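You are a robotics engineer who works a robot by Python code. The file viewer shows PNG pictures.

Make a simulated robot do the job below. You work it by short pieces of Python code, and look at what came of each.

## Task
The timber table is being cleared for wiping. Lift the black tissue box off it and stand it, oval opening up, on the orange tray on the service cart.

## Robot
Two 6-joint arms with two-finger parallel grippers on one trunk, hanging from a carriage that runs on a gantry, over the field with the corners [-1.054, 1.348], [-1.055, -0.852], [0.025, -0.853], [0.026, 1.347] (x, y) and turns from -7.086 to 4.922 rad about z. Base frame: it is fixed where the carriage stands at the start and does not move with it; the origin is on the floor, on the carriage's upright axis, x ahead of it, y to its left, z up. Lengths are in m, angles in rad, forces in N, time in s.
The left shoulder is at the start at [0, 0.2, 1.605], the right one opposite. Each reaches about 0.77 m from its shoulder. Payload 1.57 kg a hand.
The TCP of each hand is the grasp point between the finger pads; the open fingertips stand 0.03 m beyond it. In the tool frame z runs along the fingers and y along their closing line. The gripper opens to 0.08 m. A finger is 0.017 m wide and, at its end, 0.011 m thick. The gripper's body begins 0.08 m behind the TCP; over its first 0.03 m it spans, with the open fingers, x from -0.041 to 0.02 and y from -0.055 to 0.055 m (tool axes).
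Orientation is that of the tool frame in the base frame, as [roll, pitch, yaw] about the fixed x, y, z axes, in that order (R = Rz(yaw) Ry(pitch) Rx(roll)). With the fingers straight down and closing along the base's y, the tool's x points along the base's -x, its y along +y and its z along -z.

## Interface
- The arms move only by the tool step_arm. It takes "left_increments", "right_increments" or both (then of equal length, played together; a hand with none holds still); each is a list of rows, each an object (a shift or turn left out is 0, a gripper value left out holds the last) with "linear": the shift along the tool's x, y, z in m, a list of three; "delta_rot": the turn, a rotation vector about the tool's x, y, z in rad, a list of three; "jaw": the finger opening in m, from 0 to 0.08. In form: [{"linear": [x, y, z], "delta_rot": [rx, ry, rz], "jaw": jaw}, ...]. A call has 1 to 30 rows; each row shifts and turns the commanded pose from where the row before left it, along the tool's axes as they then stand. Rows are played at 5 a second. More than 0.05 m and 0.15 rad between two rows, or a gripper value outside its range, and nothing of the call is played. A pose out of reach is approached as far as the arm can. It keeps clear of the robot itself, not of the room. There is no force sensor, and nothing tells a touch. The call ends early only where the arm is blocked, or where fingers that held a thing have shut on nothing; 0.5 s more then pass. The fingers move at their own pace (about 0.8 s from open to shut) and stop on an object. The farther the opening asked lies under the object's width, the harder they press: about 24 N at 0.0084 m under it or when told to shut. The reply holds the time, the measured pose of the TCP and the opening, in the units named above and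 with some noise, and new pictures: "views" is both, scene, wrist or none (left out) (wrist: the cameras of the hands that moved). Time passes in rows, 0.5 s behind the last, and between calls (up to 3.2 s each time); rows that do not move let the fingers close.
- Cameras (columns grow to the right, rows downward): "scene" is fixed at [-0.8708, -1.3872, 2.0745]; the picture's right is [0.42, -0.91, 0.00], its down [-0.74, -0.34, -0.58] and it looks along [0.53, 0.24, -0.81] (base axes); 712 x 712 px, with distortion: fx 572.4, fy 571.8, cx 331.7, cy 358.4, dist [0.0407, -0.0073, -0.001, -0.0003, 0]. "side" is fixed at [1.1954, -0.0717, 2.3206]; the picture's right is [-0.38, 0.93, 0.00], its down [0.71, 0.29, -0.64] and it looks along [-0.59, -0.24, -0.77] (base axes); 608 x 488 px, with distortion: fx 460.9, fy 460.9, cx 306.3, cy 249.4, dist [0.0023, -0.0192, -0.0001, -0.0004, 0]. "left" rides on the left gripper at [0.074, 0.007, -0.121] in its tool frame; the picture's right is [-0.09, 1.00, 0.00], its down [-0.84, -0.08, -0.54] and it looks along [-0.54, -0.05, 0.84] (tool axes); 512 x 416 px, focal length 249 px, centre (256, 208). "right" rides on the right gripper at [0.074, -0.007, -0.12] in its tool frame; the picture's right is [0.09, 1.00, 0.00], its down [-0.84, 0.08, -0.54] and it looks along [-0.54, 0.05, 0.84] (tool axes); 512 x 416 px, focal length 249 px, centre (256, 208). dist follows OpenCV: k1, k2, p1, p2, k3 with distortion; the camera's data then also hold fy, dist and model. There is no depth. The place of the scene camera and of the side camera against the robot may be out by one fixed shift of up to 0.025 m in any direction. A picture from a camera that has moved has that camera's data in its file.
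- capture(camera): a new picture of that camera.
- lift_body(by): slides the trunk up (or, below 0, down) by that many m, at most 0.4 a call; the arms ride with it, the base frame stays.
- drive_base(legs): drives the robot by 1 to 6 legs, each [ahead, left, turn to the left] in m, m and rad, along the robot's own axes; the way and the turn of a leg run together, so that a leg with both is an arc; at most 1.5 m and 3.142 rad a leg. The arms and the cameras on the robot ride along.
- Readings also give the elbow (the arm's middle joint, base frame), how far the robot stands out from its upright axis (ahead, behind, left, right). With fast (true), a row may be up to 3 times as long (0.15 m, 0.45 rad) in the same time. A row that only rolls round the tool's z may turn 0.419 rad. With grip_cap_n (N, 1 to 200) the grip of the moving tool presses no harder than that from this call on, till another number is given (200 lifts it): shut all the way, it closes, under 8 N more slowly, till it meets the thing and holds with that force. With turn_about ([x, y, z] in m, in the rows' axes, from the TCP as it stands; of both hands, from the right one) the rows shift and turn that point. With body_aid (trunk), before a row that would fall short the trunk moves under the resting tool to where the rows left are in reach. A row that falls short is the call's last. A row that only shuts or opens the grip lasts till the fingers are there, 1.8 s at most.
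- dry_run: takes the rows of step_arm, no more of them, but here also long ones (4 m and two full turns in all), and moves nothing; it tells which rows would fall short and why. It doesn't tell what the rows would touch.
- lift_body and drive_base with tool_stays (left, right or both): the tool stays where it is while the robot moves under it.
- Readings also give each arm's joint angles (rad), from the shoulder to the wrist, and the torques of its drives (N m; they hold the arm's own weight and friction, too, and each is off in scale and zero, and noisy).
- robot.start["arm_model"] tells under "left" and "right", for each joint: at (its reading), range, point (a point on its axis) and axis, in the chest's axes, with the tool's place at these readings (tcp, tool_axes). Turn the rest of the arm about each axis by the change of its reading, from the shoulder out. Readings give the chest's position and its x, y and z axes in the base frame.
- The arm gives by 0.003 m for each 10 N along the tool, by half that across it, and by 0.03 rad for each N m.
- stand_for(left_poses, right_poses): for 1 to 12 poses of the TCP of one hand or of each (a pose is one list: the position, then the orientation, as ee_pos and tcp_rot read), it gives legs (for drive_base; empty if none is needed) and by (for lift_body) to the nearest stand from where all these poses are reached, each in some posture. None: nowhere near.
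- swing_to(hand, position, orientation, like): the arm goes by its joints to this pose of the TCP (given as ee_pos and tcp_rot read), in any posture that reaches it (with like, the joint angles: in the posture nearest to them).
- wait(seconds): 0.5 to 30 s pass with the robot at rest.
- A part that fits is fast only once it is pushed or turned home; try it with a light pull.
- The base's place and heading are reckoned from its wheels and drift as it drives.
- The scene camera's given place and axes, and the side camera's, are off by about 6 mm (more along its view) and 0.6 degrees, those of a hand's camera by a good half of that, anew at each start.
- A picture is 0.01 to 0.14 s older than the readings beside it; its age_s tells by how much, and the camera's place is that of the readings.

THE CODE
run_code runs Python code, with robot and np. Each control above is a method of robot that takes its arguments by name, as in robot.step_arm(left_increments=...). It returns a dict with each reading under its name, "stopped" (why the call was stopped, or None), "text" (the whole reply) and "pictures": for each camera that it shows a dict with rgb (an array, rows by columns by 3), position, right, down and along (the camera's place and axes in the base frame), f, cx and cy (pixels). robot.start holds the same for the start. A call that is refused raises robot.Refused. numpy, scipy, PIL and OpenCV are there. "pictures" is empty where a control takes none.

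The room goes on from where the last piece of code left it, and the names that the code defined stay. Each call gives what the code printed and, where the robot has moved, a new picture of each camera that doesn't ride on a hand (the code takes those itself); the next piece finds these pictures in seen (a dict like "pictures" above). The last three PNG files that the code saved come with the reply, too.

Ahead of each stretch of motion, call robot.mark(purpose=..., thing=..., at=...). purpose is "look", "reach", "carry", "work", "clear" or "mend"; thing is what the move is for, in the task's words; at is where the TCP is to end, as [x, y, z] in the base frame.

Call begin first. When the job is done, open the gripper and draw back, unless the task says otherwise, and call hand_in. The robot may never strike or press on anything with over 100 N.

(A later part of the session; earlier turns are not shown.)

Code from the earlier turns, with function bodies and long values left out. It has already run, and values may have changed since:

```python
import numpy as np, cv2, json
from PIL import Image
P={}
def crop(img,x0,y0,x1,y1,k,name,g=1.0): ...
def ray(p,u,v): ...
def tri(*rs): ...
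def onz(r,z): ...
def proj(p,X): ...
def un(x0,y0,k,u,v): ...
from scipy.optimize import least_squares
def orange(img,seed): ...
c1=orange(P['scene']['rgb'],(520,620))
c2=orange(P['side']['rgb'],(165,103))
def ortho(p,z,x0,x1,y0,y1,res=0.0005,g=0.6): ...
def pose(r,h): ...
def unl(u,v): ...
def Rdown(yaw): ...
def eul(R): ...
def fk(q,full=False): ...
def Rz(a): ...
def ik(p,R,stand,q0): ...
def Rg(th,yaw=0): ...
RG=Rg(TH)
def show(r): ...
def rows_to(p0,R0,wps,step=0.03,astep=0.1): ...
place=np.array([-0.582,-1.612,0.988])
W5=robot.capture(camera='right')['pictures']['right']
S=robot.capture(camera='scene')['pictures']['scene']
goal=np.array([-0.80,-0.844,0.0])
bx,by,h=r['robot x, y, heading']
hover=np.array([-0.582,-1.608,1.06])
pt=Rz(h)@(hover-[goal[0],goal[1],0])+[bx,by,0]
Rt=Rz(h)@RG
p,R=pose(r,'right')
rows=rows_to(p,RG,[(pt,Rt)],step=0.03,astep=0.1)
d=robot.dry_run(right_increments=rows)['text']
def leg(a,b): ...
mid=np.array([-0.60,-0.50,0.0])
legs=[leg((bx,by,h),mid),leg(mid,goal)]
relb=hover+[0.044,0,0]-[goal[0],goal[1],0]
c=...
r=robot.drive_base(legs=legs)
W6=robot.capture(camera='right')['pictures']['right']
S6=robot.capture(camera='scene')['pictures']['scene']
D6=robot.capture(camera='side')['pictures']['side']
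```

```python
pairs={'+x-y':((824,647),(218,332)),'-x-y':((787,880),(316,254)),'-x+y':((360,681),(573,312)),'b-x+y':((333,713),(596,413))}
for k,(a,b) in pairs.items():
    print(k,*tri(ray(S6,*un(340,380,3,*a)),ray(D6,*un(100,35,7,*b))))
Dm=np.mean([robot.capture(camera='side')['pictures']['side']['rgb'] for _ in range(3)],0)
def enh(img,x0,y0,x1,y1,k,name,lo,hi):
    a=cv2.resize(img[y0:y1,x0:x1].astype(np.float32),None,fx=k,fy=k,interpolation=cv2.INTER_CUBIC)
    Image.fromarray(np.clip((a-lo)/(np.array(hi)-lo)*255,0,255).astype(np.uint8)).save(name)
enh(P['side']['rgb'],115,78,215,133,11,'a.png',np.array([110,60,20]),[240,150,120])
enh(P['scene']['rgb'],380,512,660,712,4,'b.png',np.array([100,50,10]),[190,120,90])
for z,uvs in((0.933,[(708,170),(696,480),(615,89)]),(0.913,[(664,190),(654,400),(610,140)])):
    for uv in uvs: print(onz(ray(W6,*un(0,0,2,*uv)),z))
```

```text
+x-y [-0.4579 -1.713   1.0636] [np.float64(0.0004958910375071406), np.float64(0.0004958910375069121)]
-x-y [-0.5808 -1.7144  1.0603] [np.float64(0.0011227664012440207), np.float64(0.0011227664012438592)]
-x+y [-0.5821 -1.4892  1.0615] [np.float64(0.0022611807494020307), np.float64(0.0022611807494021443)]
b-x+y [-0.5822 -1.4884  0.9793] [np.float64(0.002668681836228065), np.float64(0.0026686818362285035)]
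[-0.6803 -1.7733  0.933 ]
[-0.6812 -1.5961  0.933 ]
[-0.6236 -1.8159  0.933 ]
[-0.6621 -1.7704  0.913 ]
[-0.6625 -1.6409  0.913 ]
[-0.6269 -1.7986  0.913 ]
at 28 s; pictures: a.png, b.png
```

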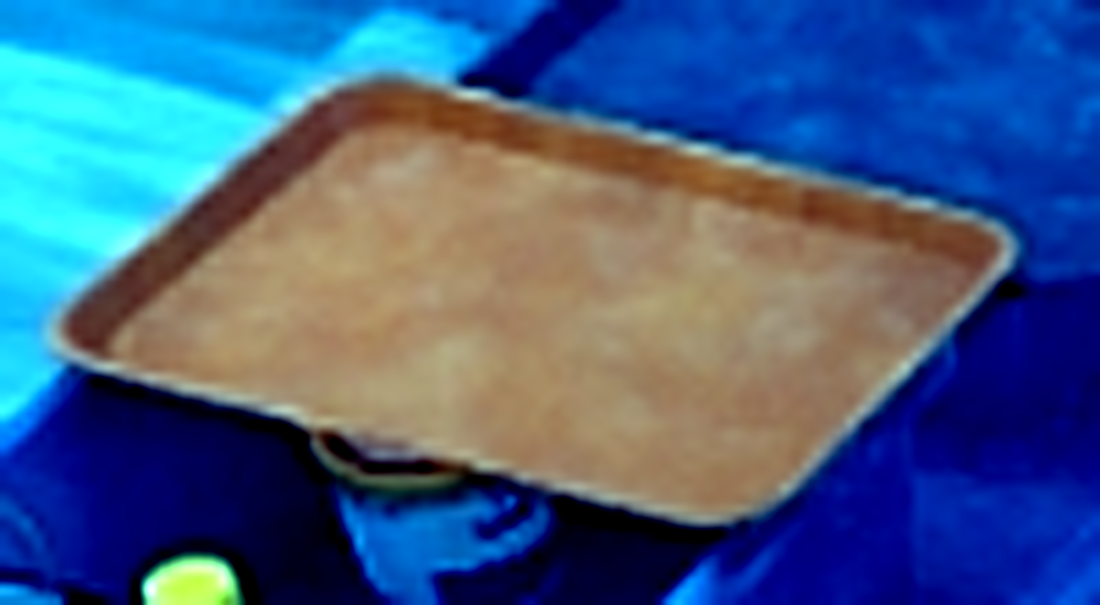

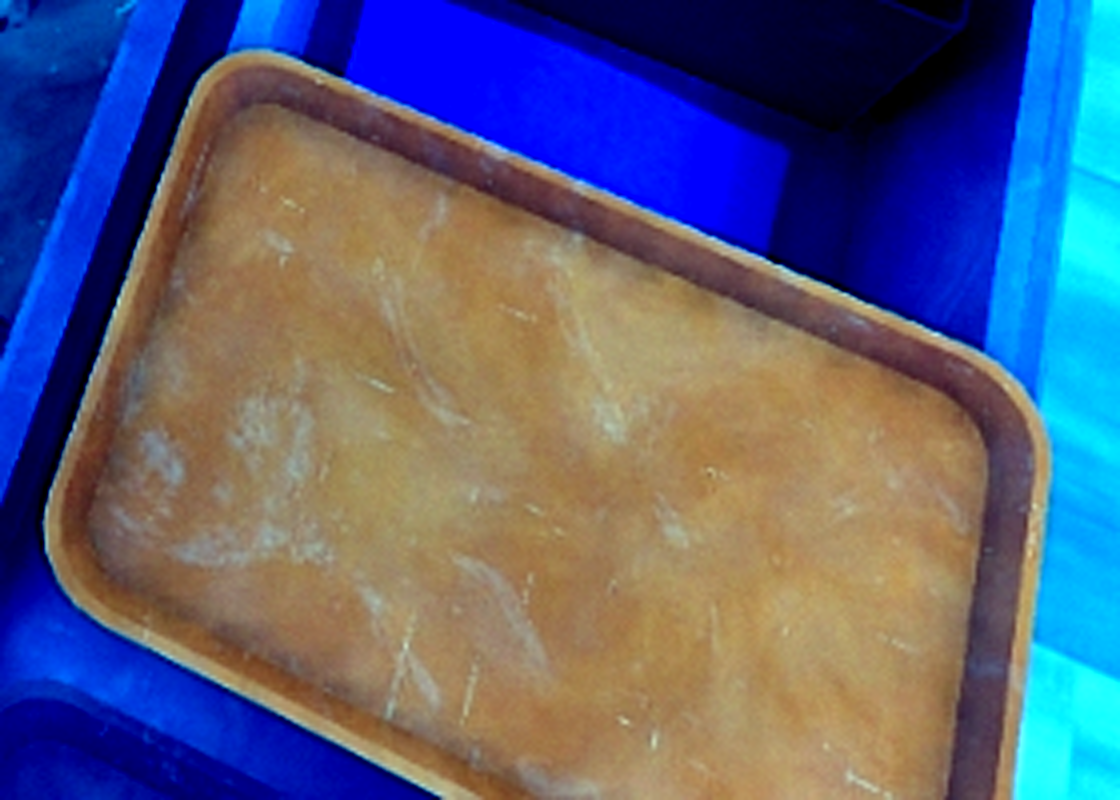

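```python
sc=lambda u,v:ray(P['scene'],*un(380,512,4,u,v))
sd=lambda u,v:ray(P['side'],*un(115,78,11,u,v))
rim={'+x':[sc(400,106),sc(900,317),sd(200,393),sd(600,506)],'-x':[sc(150,650),sc(420,787),sd(550,113),sd(900,196)],'-y':[sc(1046,520),sc(1016,780),sd(150,234),sd(280,126)],'+y':[sc(165,170),sc(68,440),sd(850,447),sd(970,314)]}
flo={'+x':[sc(400,157),sc(880,367)],'-x':[sc(200,632),sc(480,773),sd(550,158),sd(900,243)],'-y':[sc(981,520),sc(949,780),sd(170,290),sd(300,178)],'+y':[sc(190,230),sc(107,450)]}
for nm,E in(('rim',rim),('floor',flo)):
    def f(x):
        cx,cy,z,a,b,yaw=x;o=[]
        for k,rs in E.items():
            for rr in rs:
                q_=Rz(yaw).T@(onz(rr,z)-[cx,cy,z]);sg=1 if k[0]=='+' else -1
                o.append(q_[0]-sg*a/2 if k[1]=='x' else q_[1]-sg*b/2)
        return o
    res=least_squares(f,[-.54,-1.61,.91,.28,.41,0]);print(nm,res.x,res.fun)
p,R=pose(r,'right')
print(robot.dry_run(right_increments=rows_to(p,RG,[([-0.585,-1.615,0.973],RG)]))['text'])
print(ik([-0.585,-1.615,0.973],RG,(*r['robot x, y, heading'],1.389),r['right_joint angles']))
```

```text
rim [-0.5386 -1.6103  0.9139  0.2787  0.4133  0.0043] [ 0.      0.0021 -0.0041  0.0021 -0.0019 -0.0016  0.0019  0.0015  0.0007
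  0.0004 -0.0016  0.0005  0.0004  0.0008  0.0012 -0.0023]
floor [-0.5395 -1.6098  0.8988  0.2424  0.3738  0.0026] [-0.0001  0.0001 -0.0008 -0.0004  0.0005  0.0006  0.0016  0.0004 -0.0013
 -0.0006 -0.0015  0.0015]
every row is in reach
(array([1.1292, 0.8014, 0.    , 0.6979, 2.8069, 0.9262, 0.572 ]), 0.0)
at 28 s; pictures: scene, side
```

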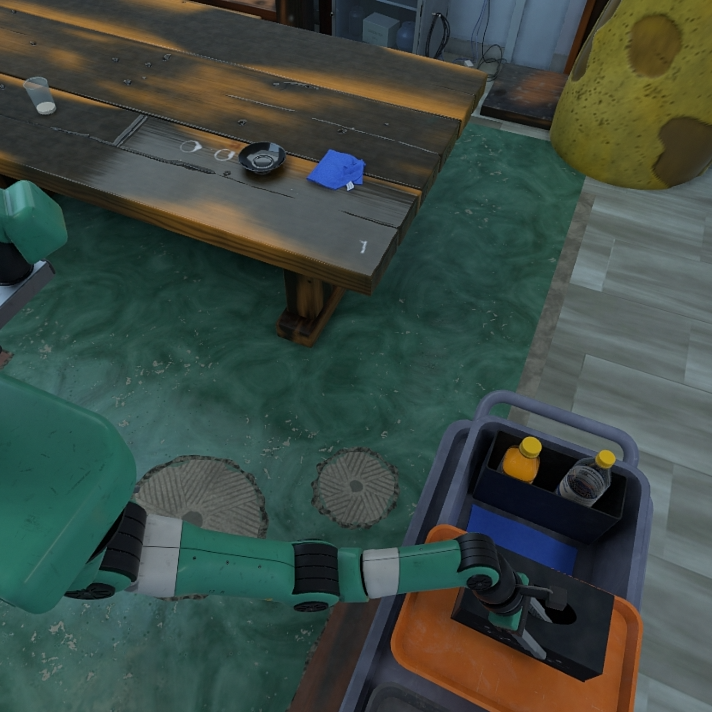

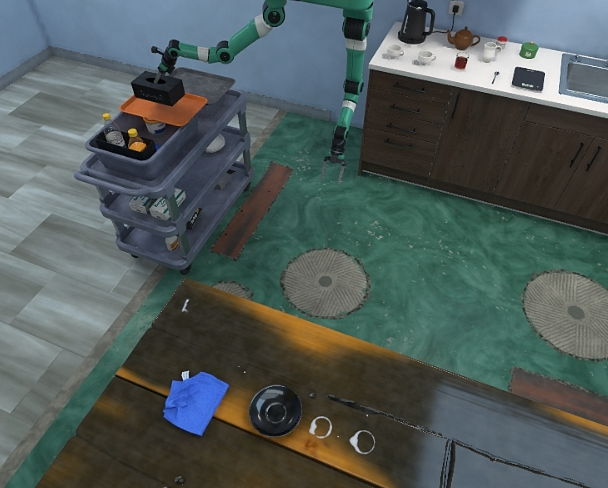

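```python
place=np.array([-0.585,-1.619,0.977])
robot.mark(purpose='carry',thing='black tissue box',at=place.tolist())
rows=rows_to(p,RG,[(place+[0,0,0.018],RG,None,0.018),(place+[0,0,0.006],RG,None,0.007),(place,RG,None,0.0031)])
r=robot.step_arm(right_increments=rows,views='wrist');show(r)
W7=r['pictures']['right'];crop(W7['rgb'],0,0,512,416,2,'a.png',0.7)
S7=robot.capture(camera='scene')['pictures']['scene'];crop(S7['rgb'],340,380,712,712,3,'b.png',0.7)
D7=robot.capture(camera='side')['pictures']['side'];crop(D7['rgb'],100,35,250,145,7,'c.png',0.7)
```

```text
stopped: None
time_s 30.1
right_ee_pos [-0.5849, -1.6217, 0.9826]
right_tcp_rot [3.134, -0.653, -1.57]
right_grip_width 0.0384
right_joint angles [1.126, 0.84, 0.0, 0.653, 2.798, 0.92, 0.579]
right_joint torques [-0.52, 10.18, 0.45, 1.15, 0.56, -0.22, 0.15]
left_ee_pos [-0.5637, -0.6521, 0.7156]
robot x, y, heading [-0.7919, -0.8535, 0.007]
chest position [-0.7917, -0.8518, 1.3909]
at 30 s; pictures: scene, side, a.png, b.png, c.png
```

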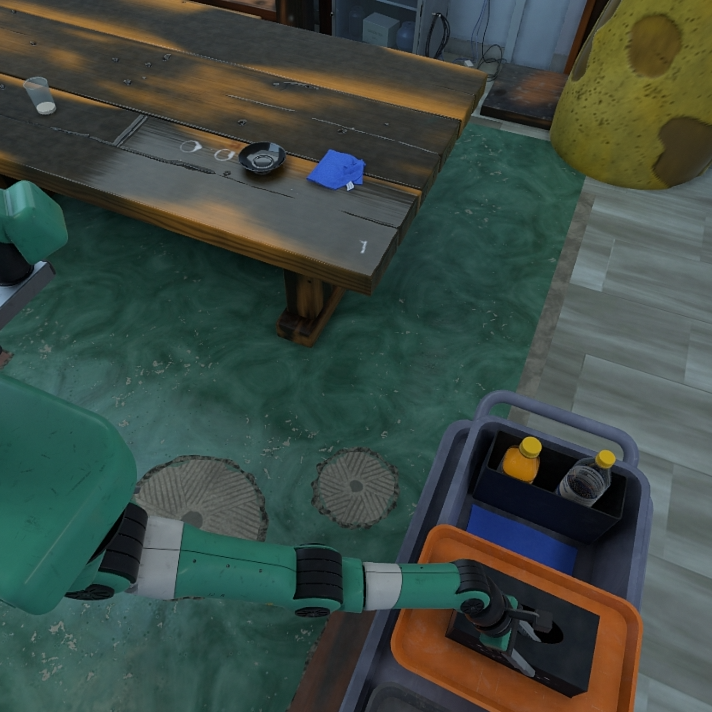

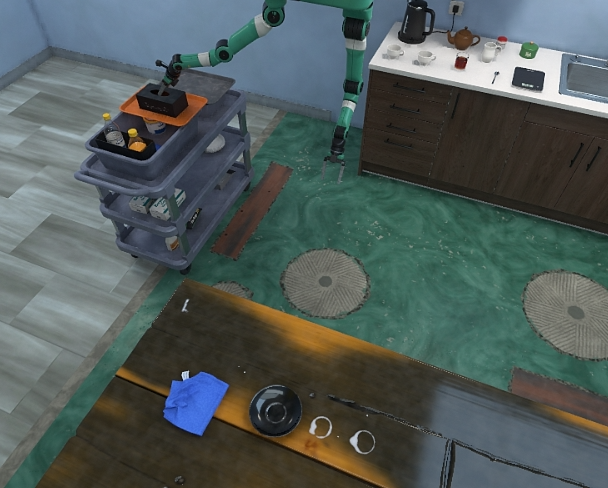

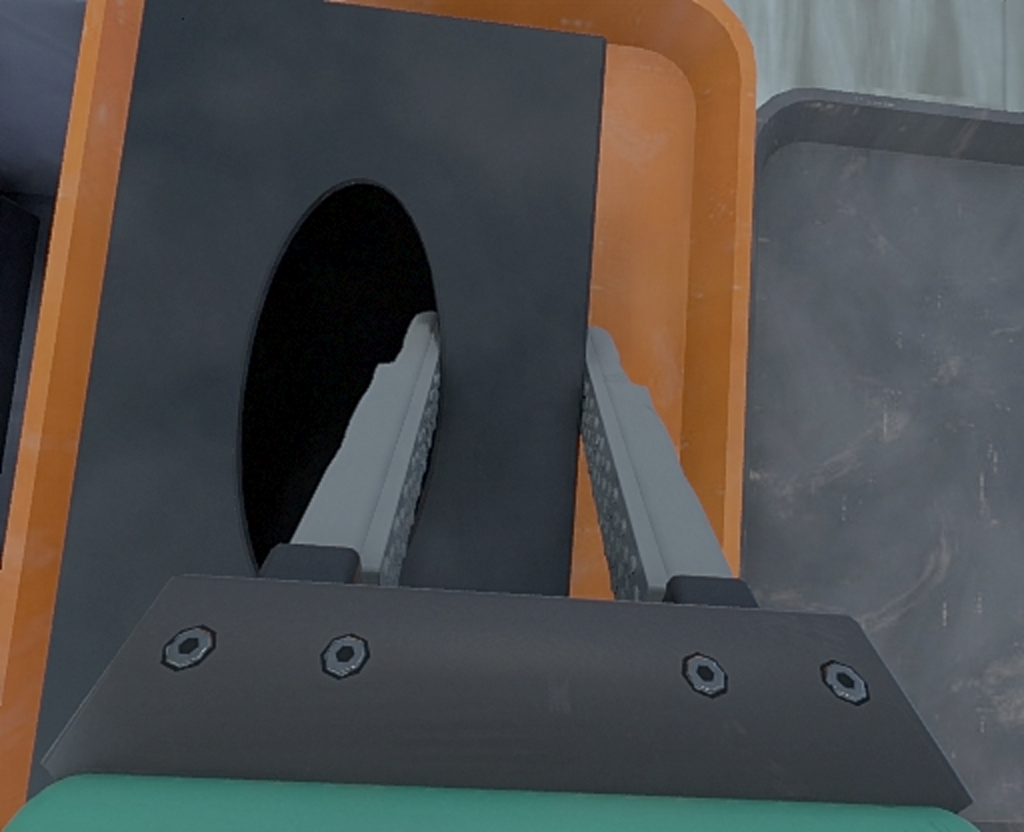

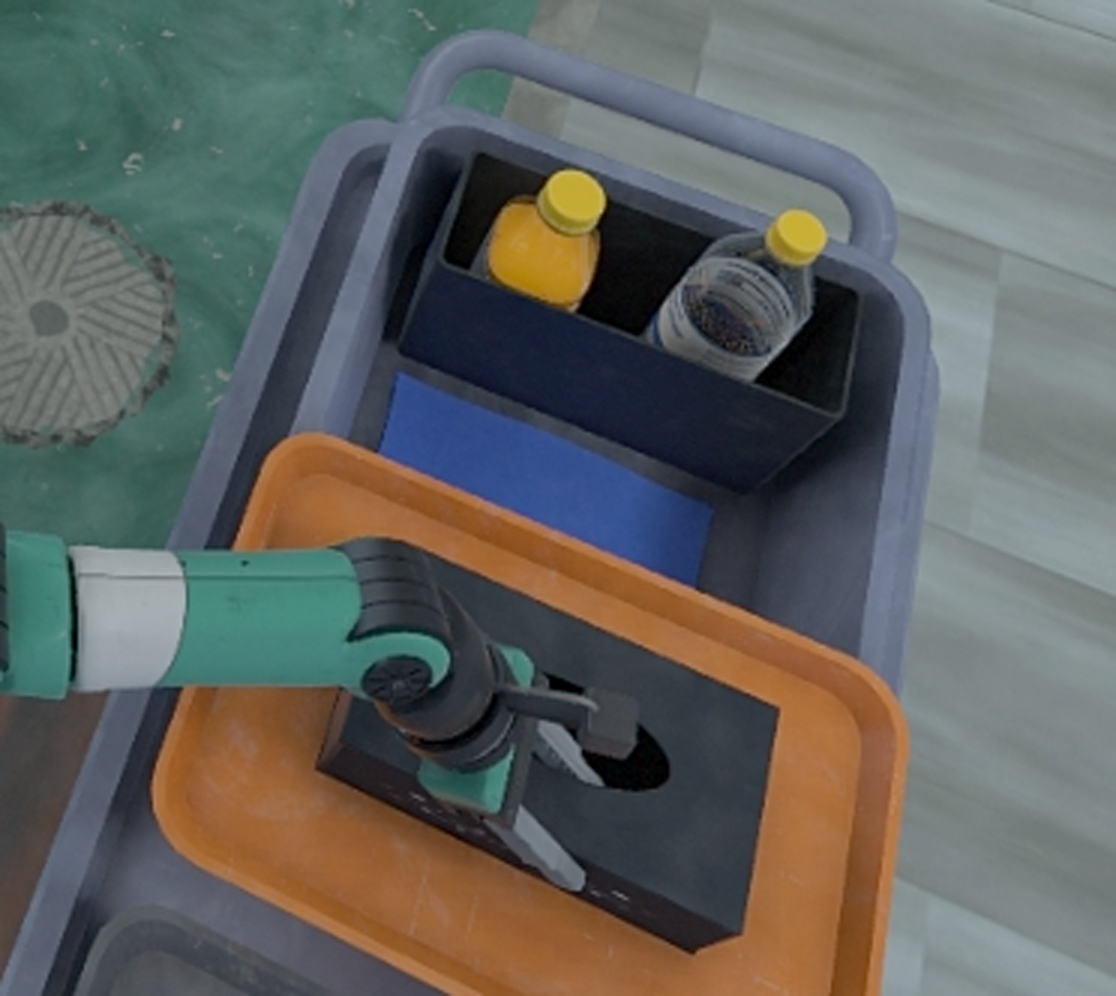

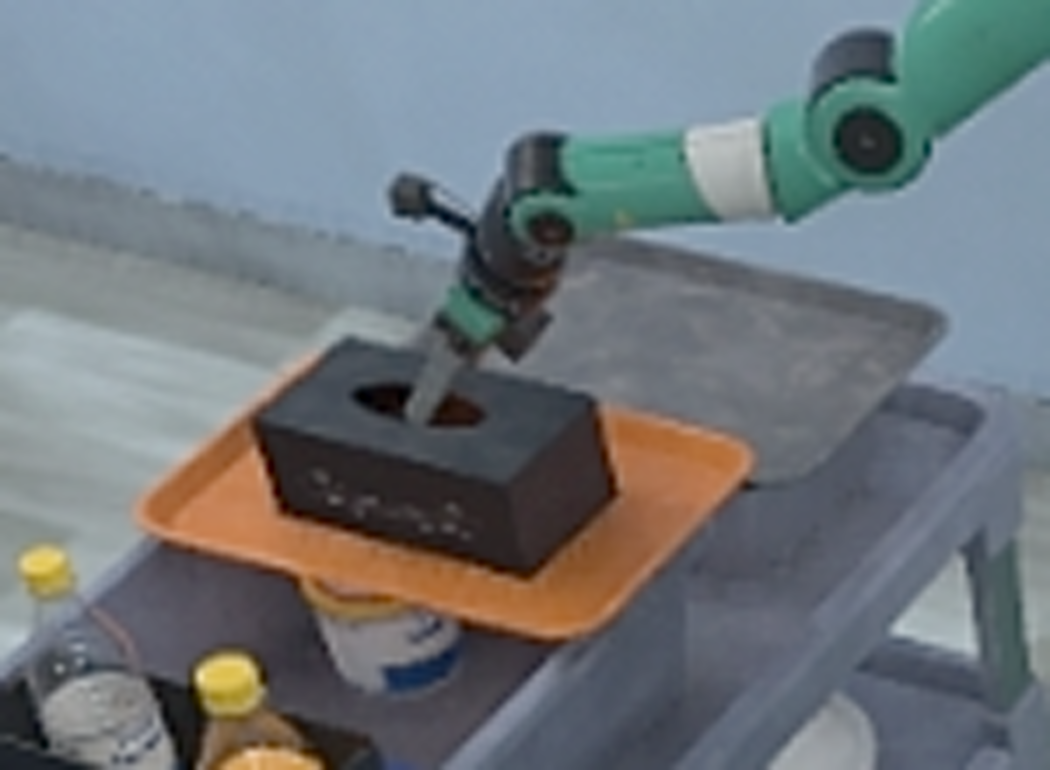

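```python
z=RG[:,2]
w1=place-0.07*z+[0,0,0.004]
w2=place-0.17*z+[0.02,0,0.0]
rows=[{'jaw':0.064}]+rows_to(place,RG,[(w1,Rg(0.69),0.064,0.018),(w2,Rg(0.76),0.08,0.03)])
d=robot.dry_run(right_increments=rows)['text'];print(d)
for w,Rw in((w1,Rg(.69)),(w2,Rg(.76))): print(ik(w,Rw,(*r['robot x, y, heading'],1.389),r['right_joint angles']))
if 'every row' in d:
    robot.mark(purpose='clear',thing='black tissue box',at=w2.tolist())
    r=robot.step_arm(right_increments=rows,views='wrist');show(r)
    W8=r['pictures']['right'];crop(W8['rgb'],0,0,512,416,2,'a.png',0.7)
    S8=robot.capture(camera='scene')['pictures']['scene'];crop(S8['rgb'],340,380,712,712,3,'b.png',0.7)
    D8=robot.capture(camera='side')['pictures']['side'];crop(D8['rgb'],100,35,250,145,7,'c.png',0.7)
```

```text
every row is in reach
(array([1.0826, 0.6074, 0.    , 1.3205, 2.8233, 1.3128, 0.4787]), 0.0)
(array([0.946 , 0.5345, 0.    , 1.757 , 2.7217, 1.6313, 0.4608]), 0.0)
stopped: None
time_s 33.2
right_ee_pos [-0.564, -1.5168, 1.1135]
right_tcp_rot [3.141, -0.759, -1.575]
right_grip_width 0.0799
right_joint angles [0.939, 0.541, 0.0, 1.745, 2.717, 1.632, 0.468]
right_joint torques [0.45, 11.59, 0.41, 3.29, -0.44, -0.3, 0.05]
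left_ee_pos [-0.5647, -0.6527, 0.7162]
robot x, y, heading [-0.7918, -0.8535, 0.007]
chest position [-0.7914, -0.8515, 1.3906]
at 33 s; pictures: scene, side, a.png, b.png, c.png
```

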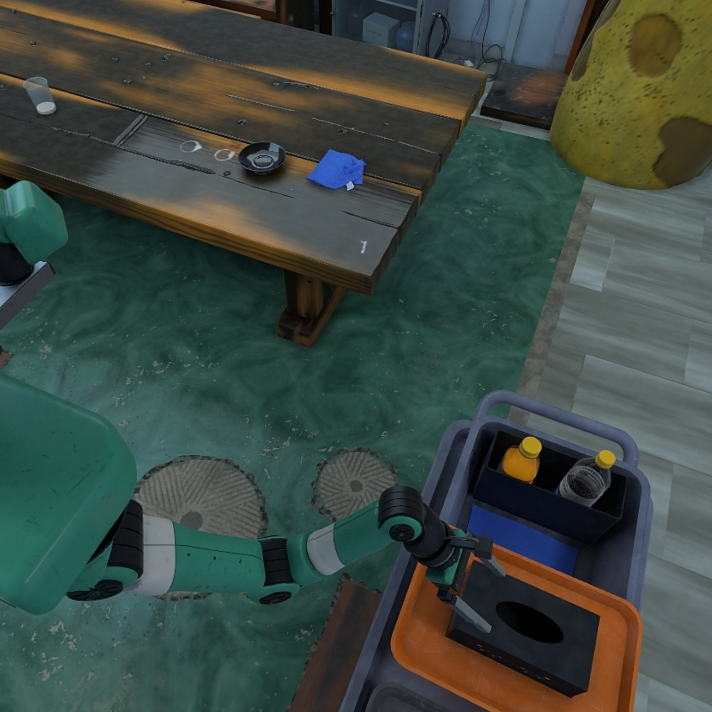

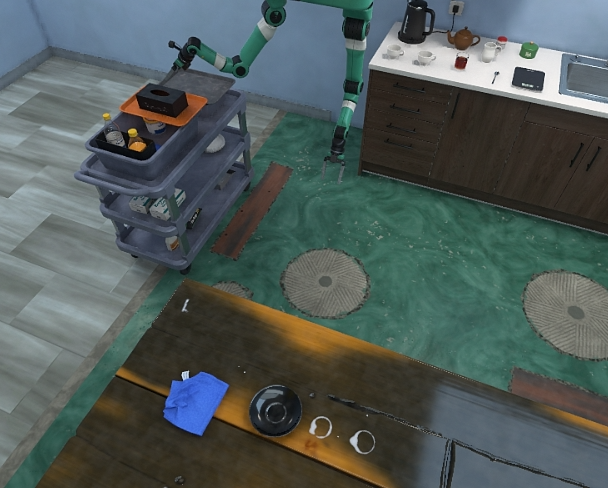

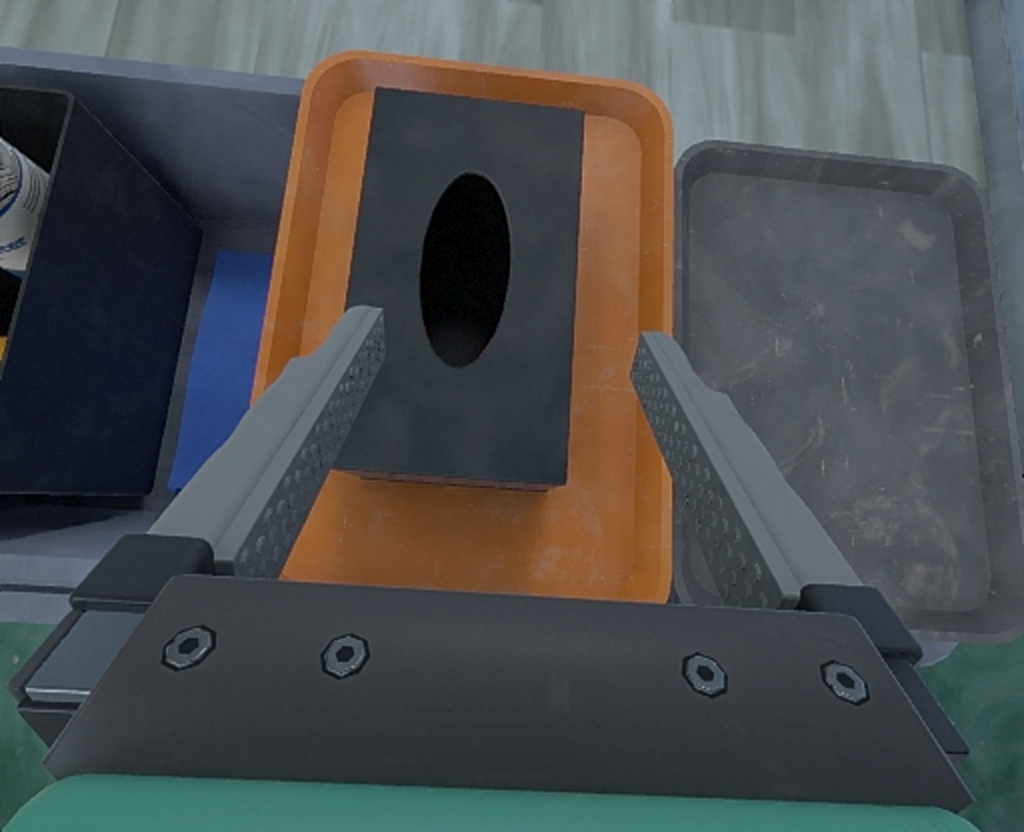

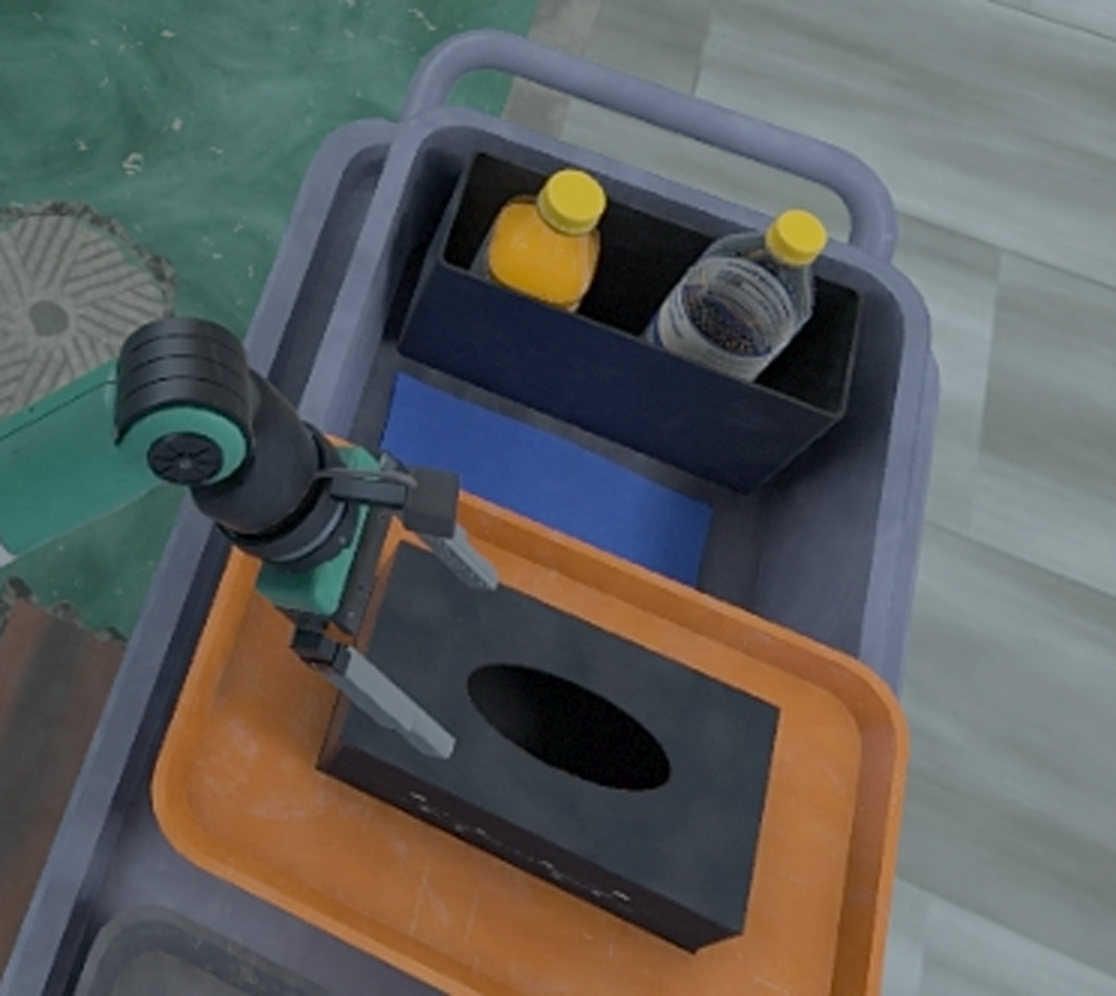

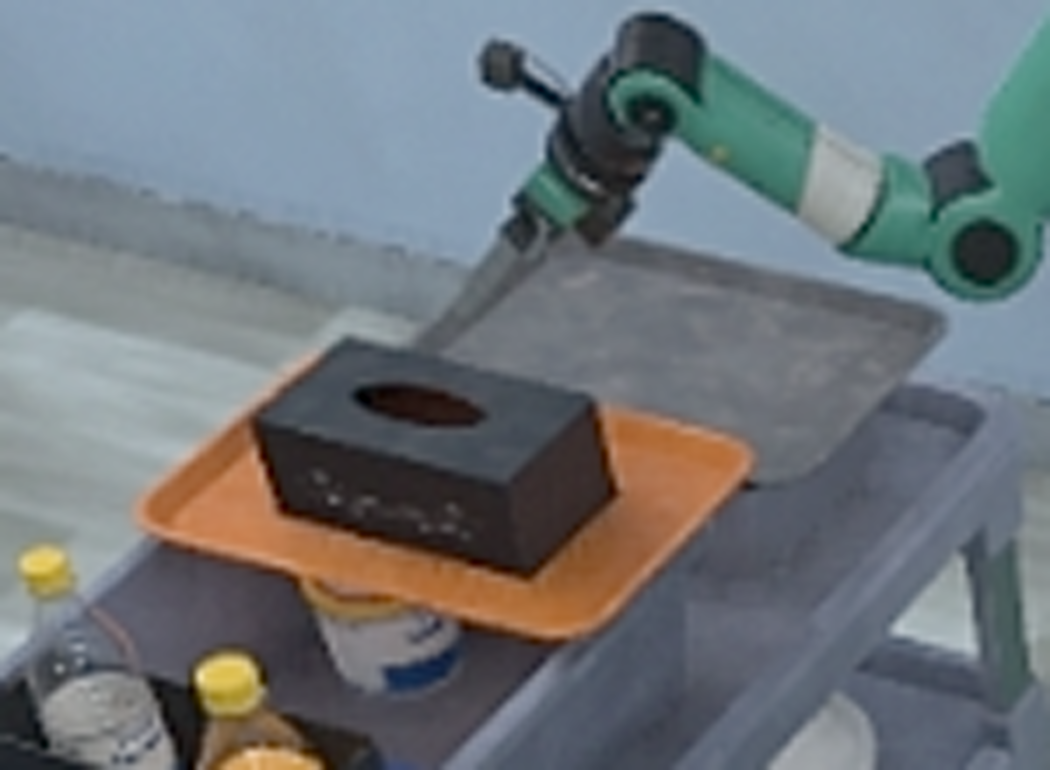

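Request:
hand_in()

```text
Handed in.
```

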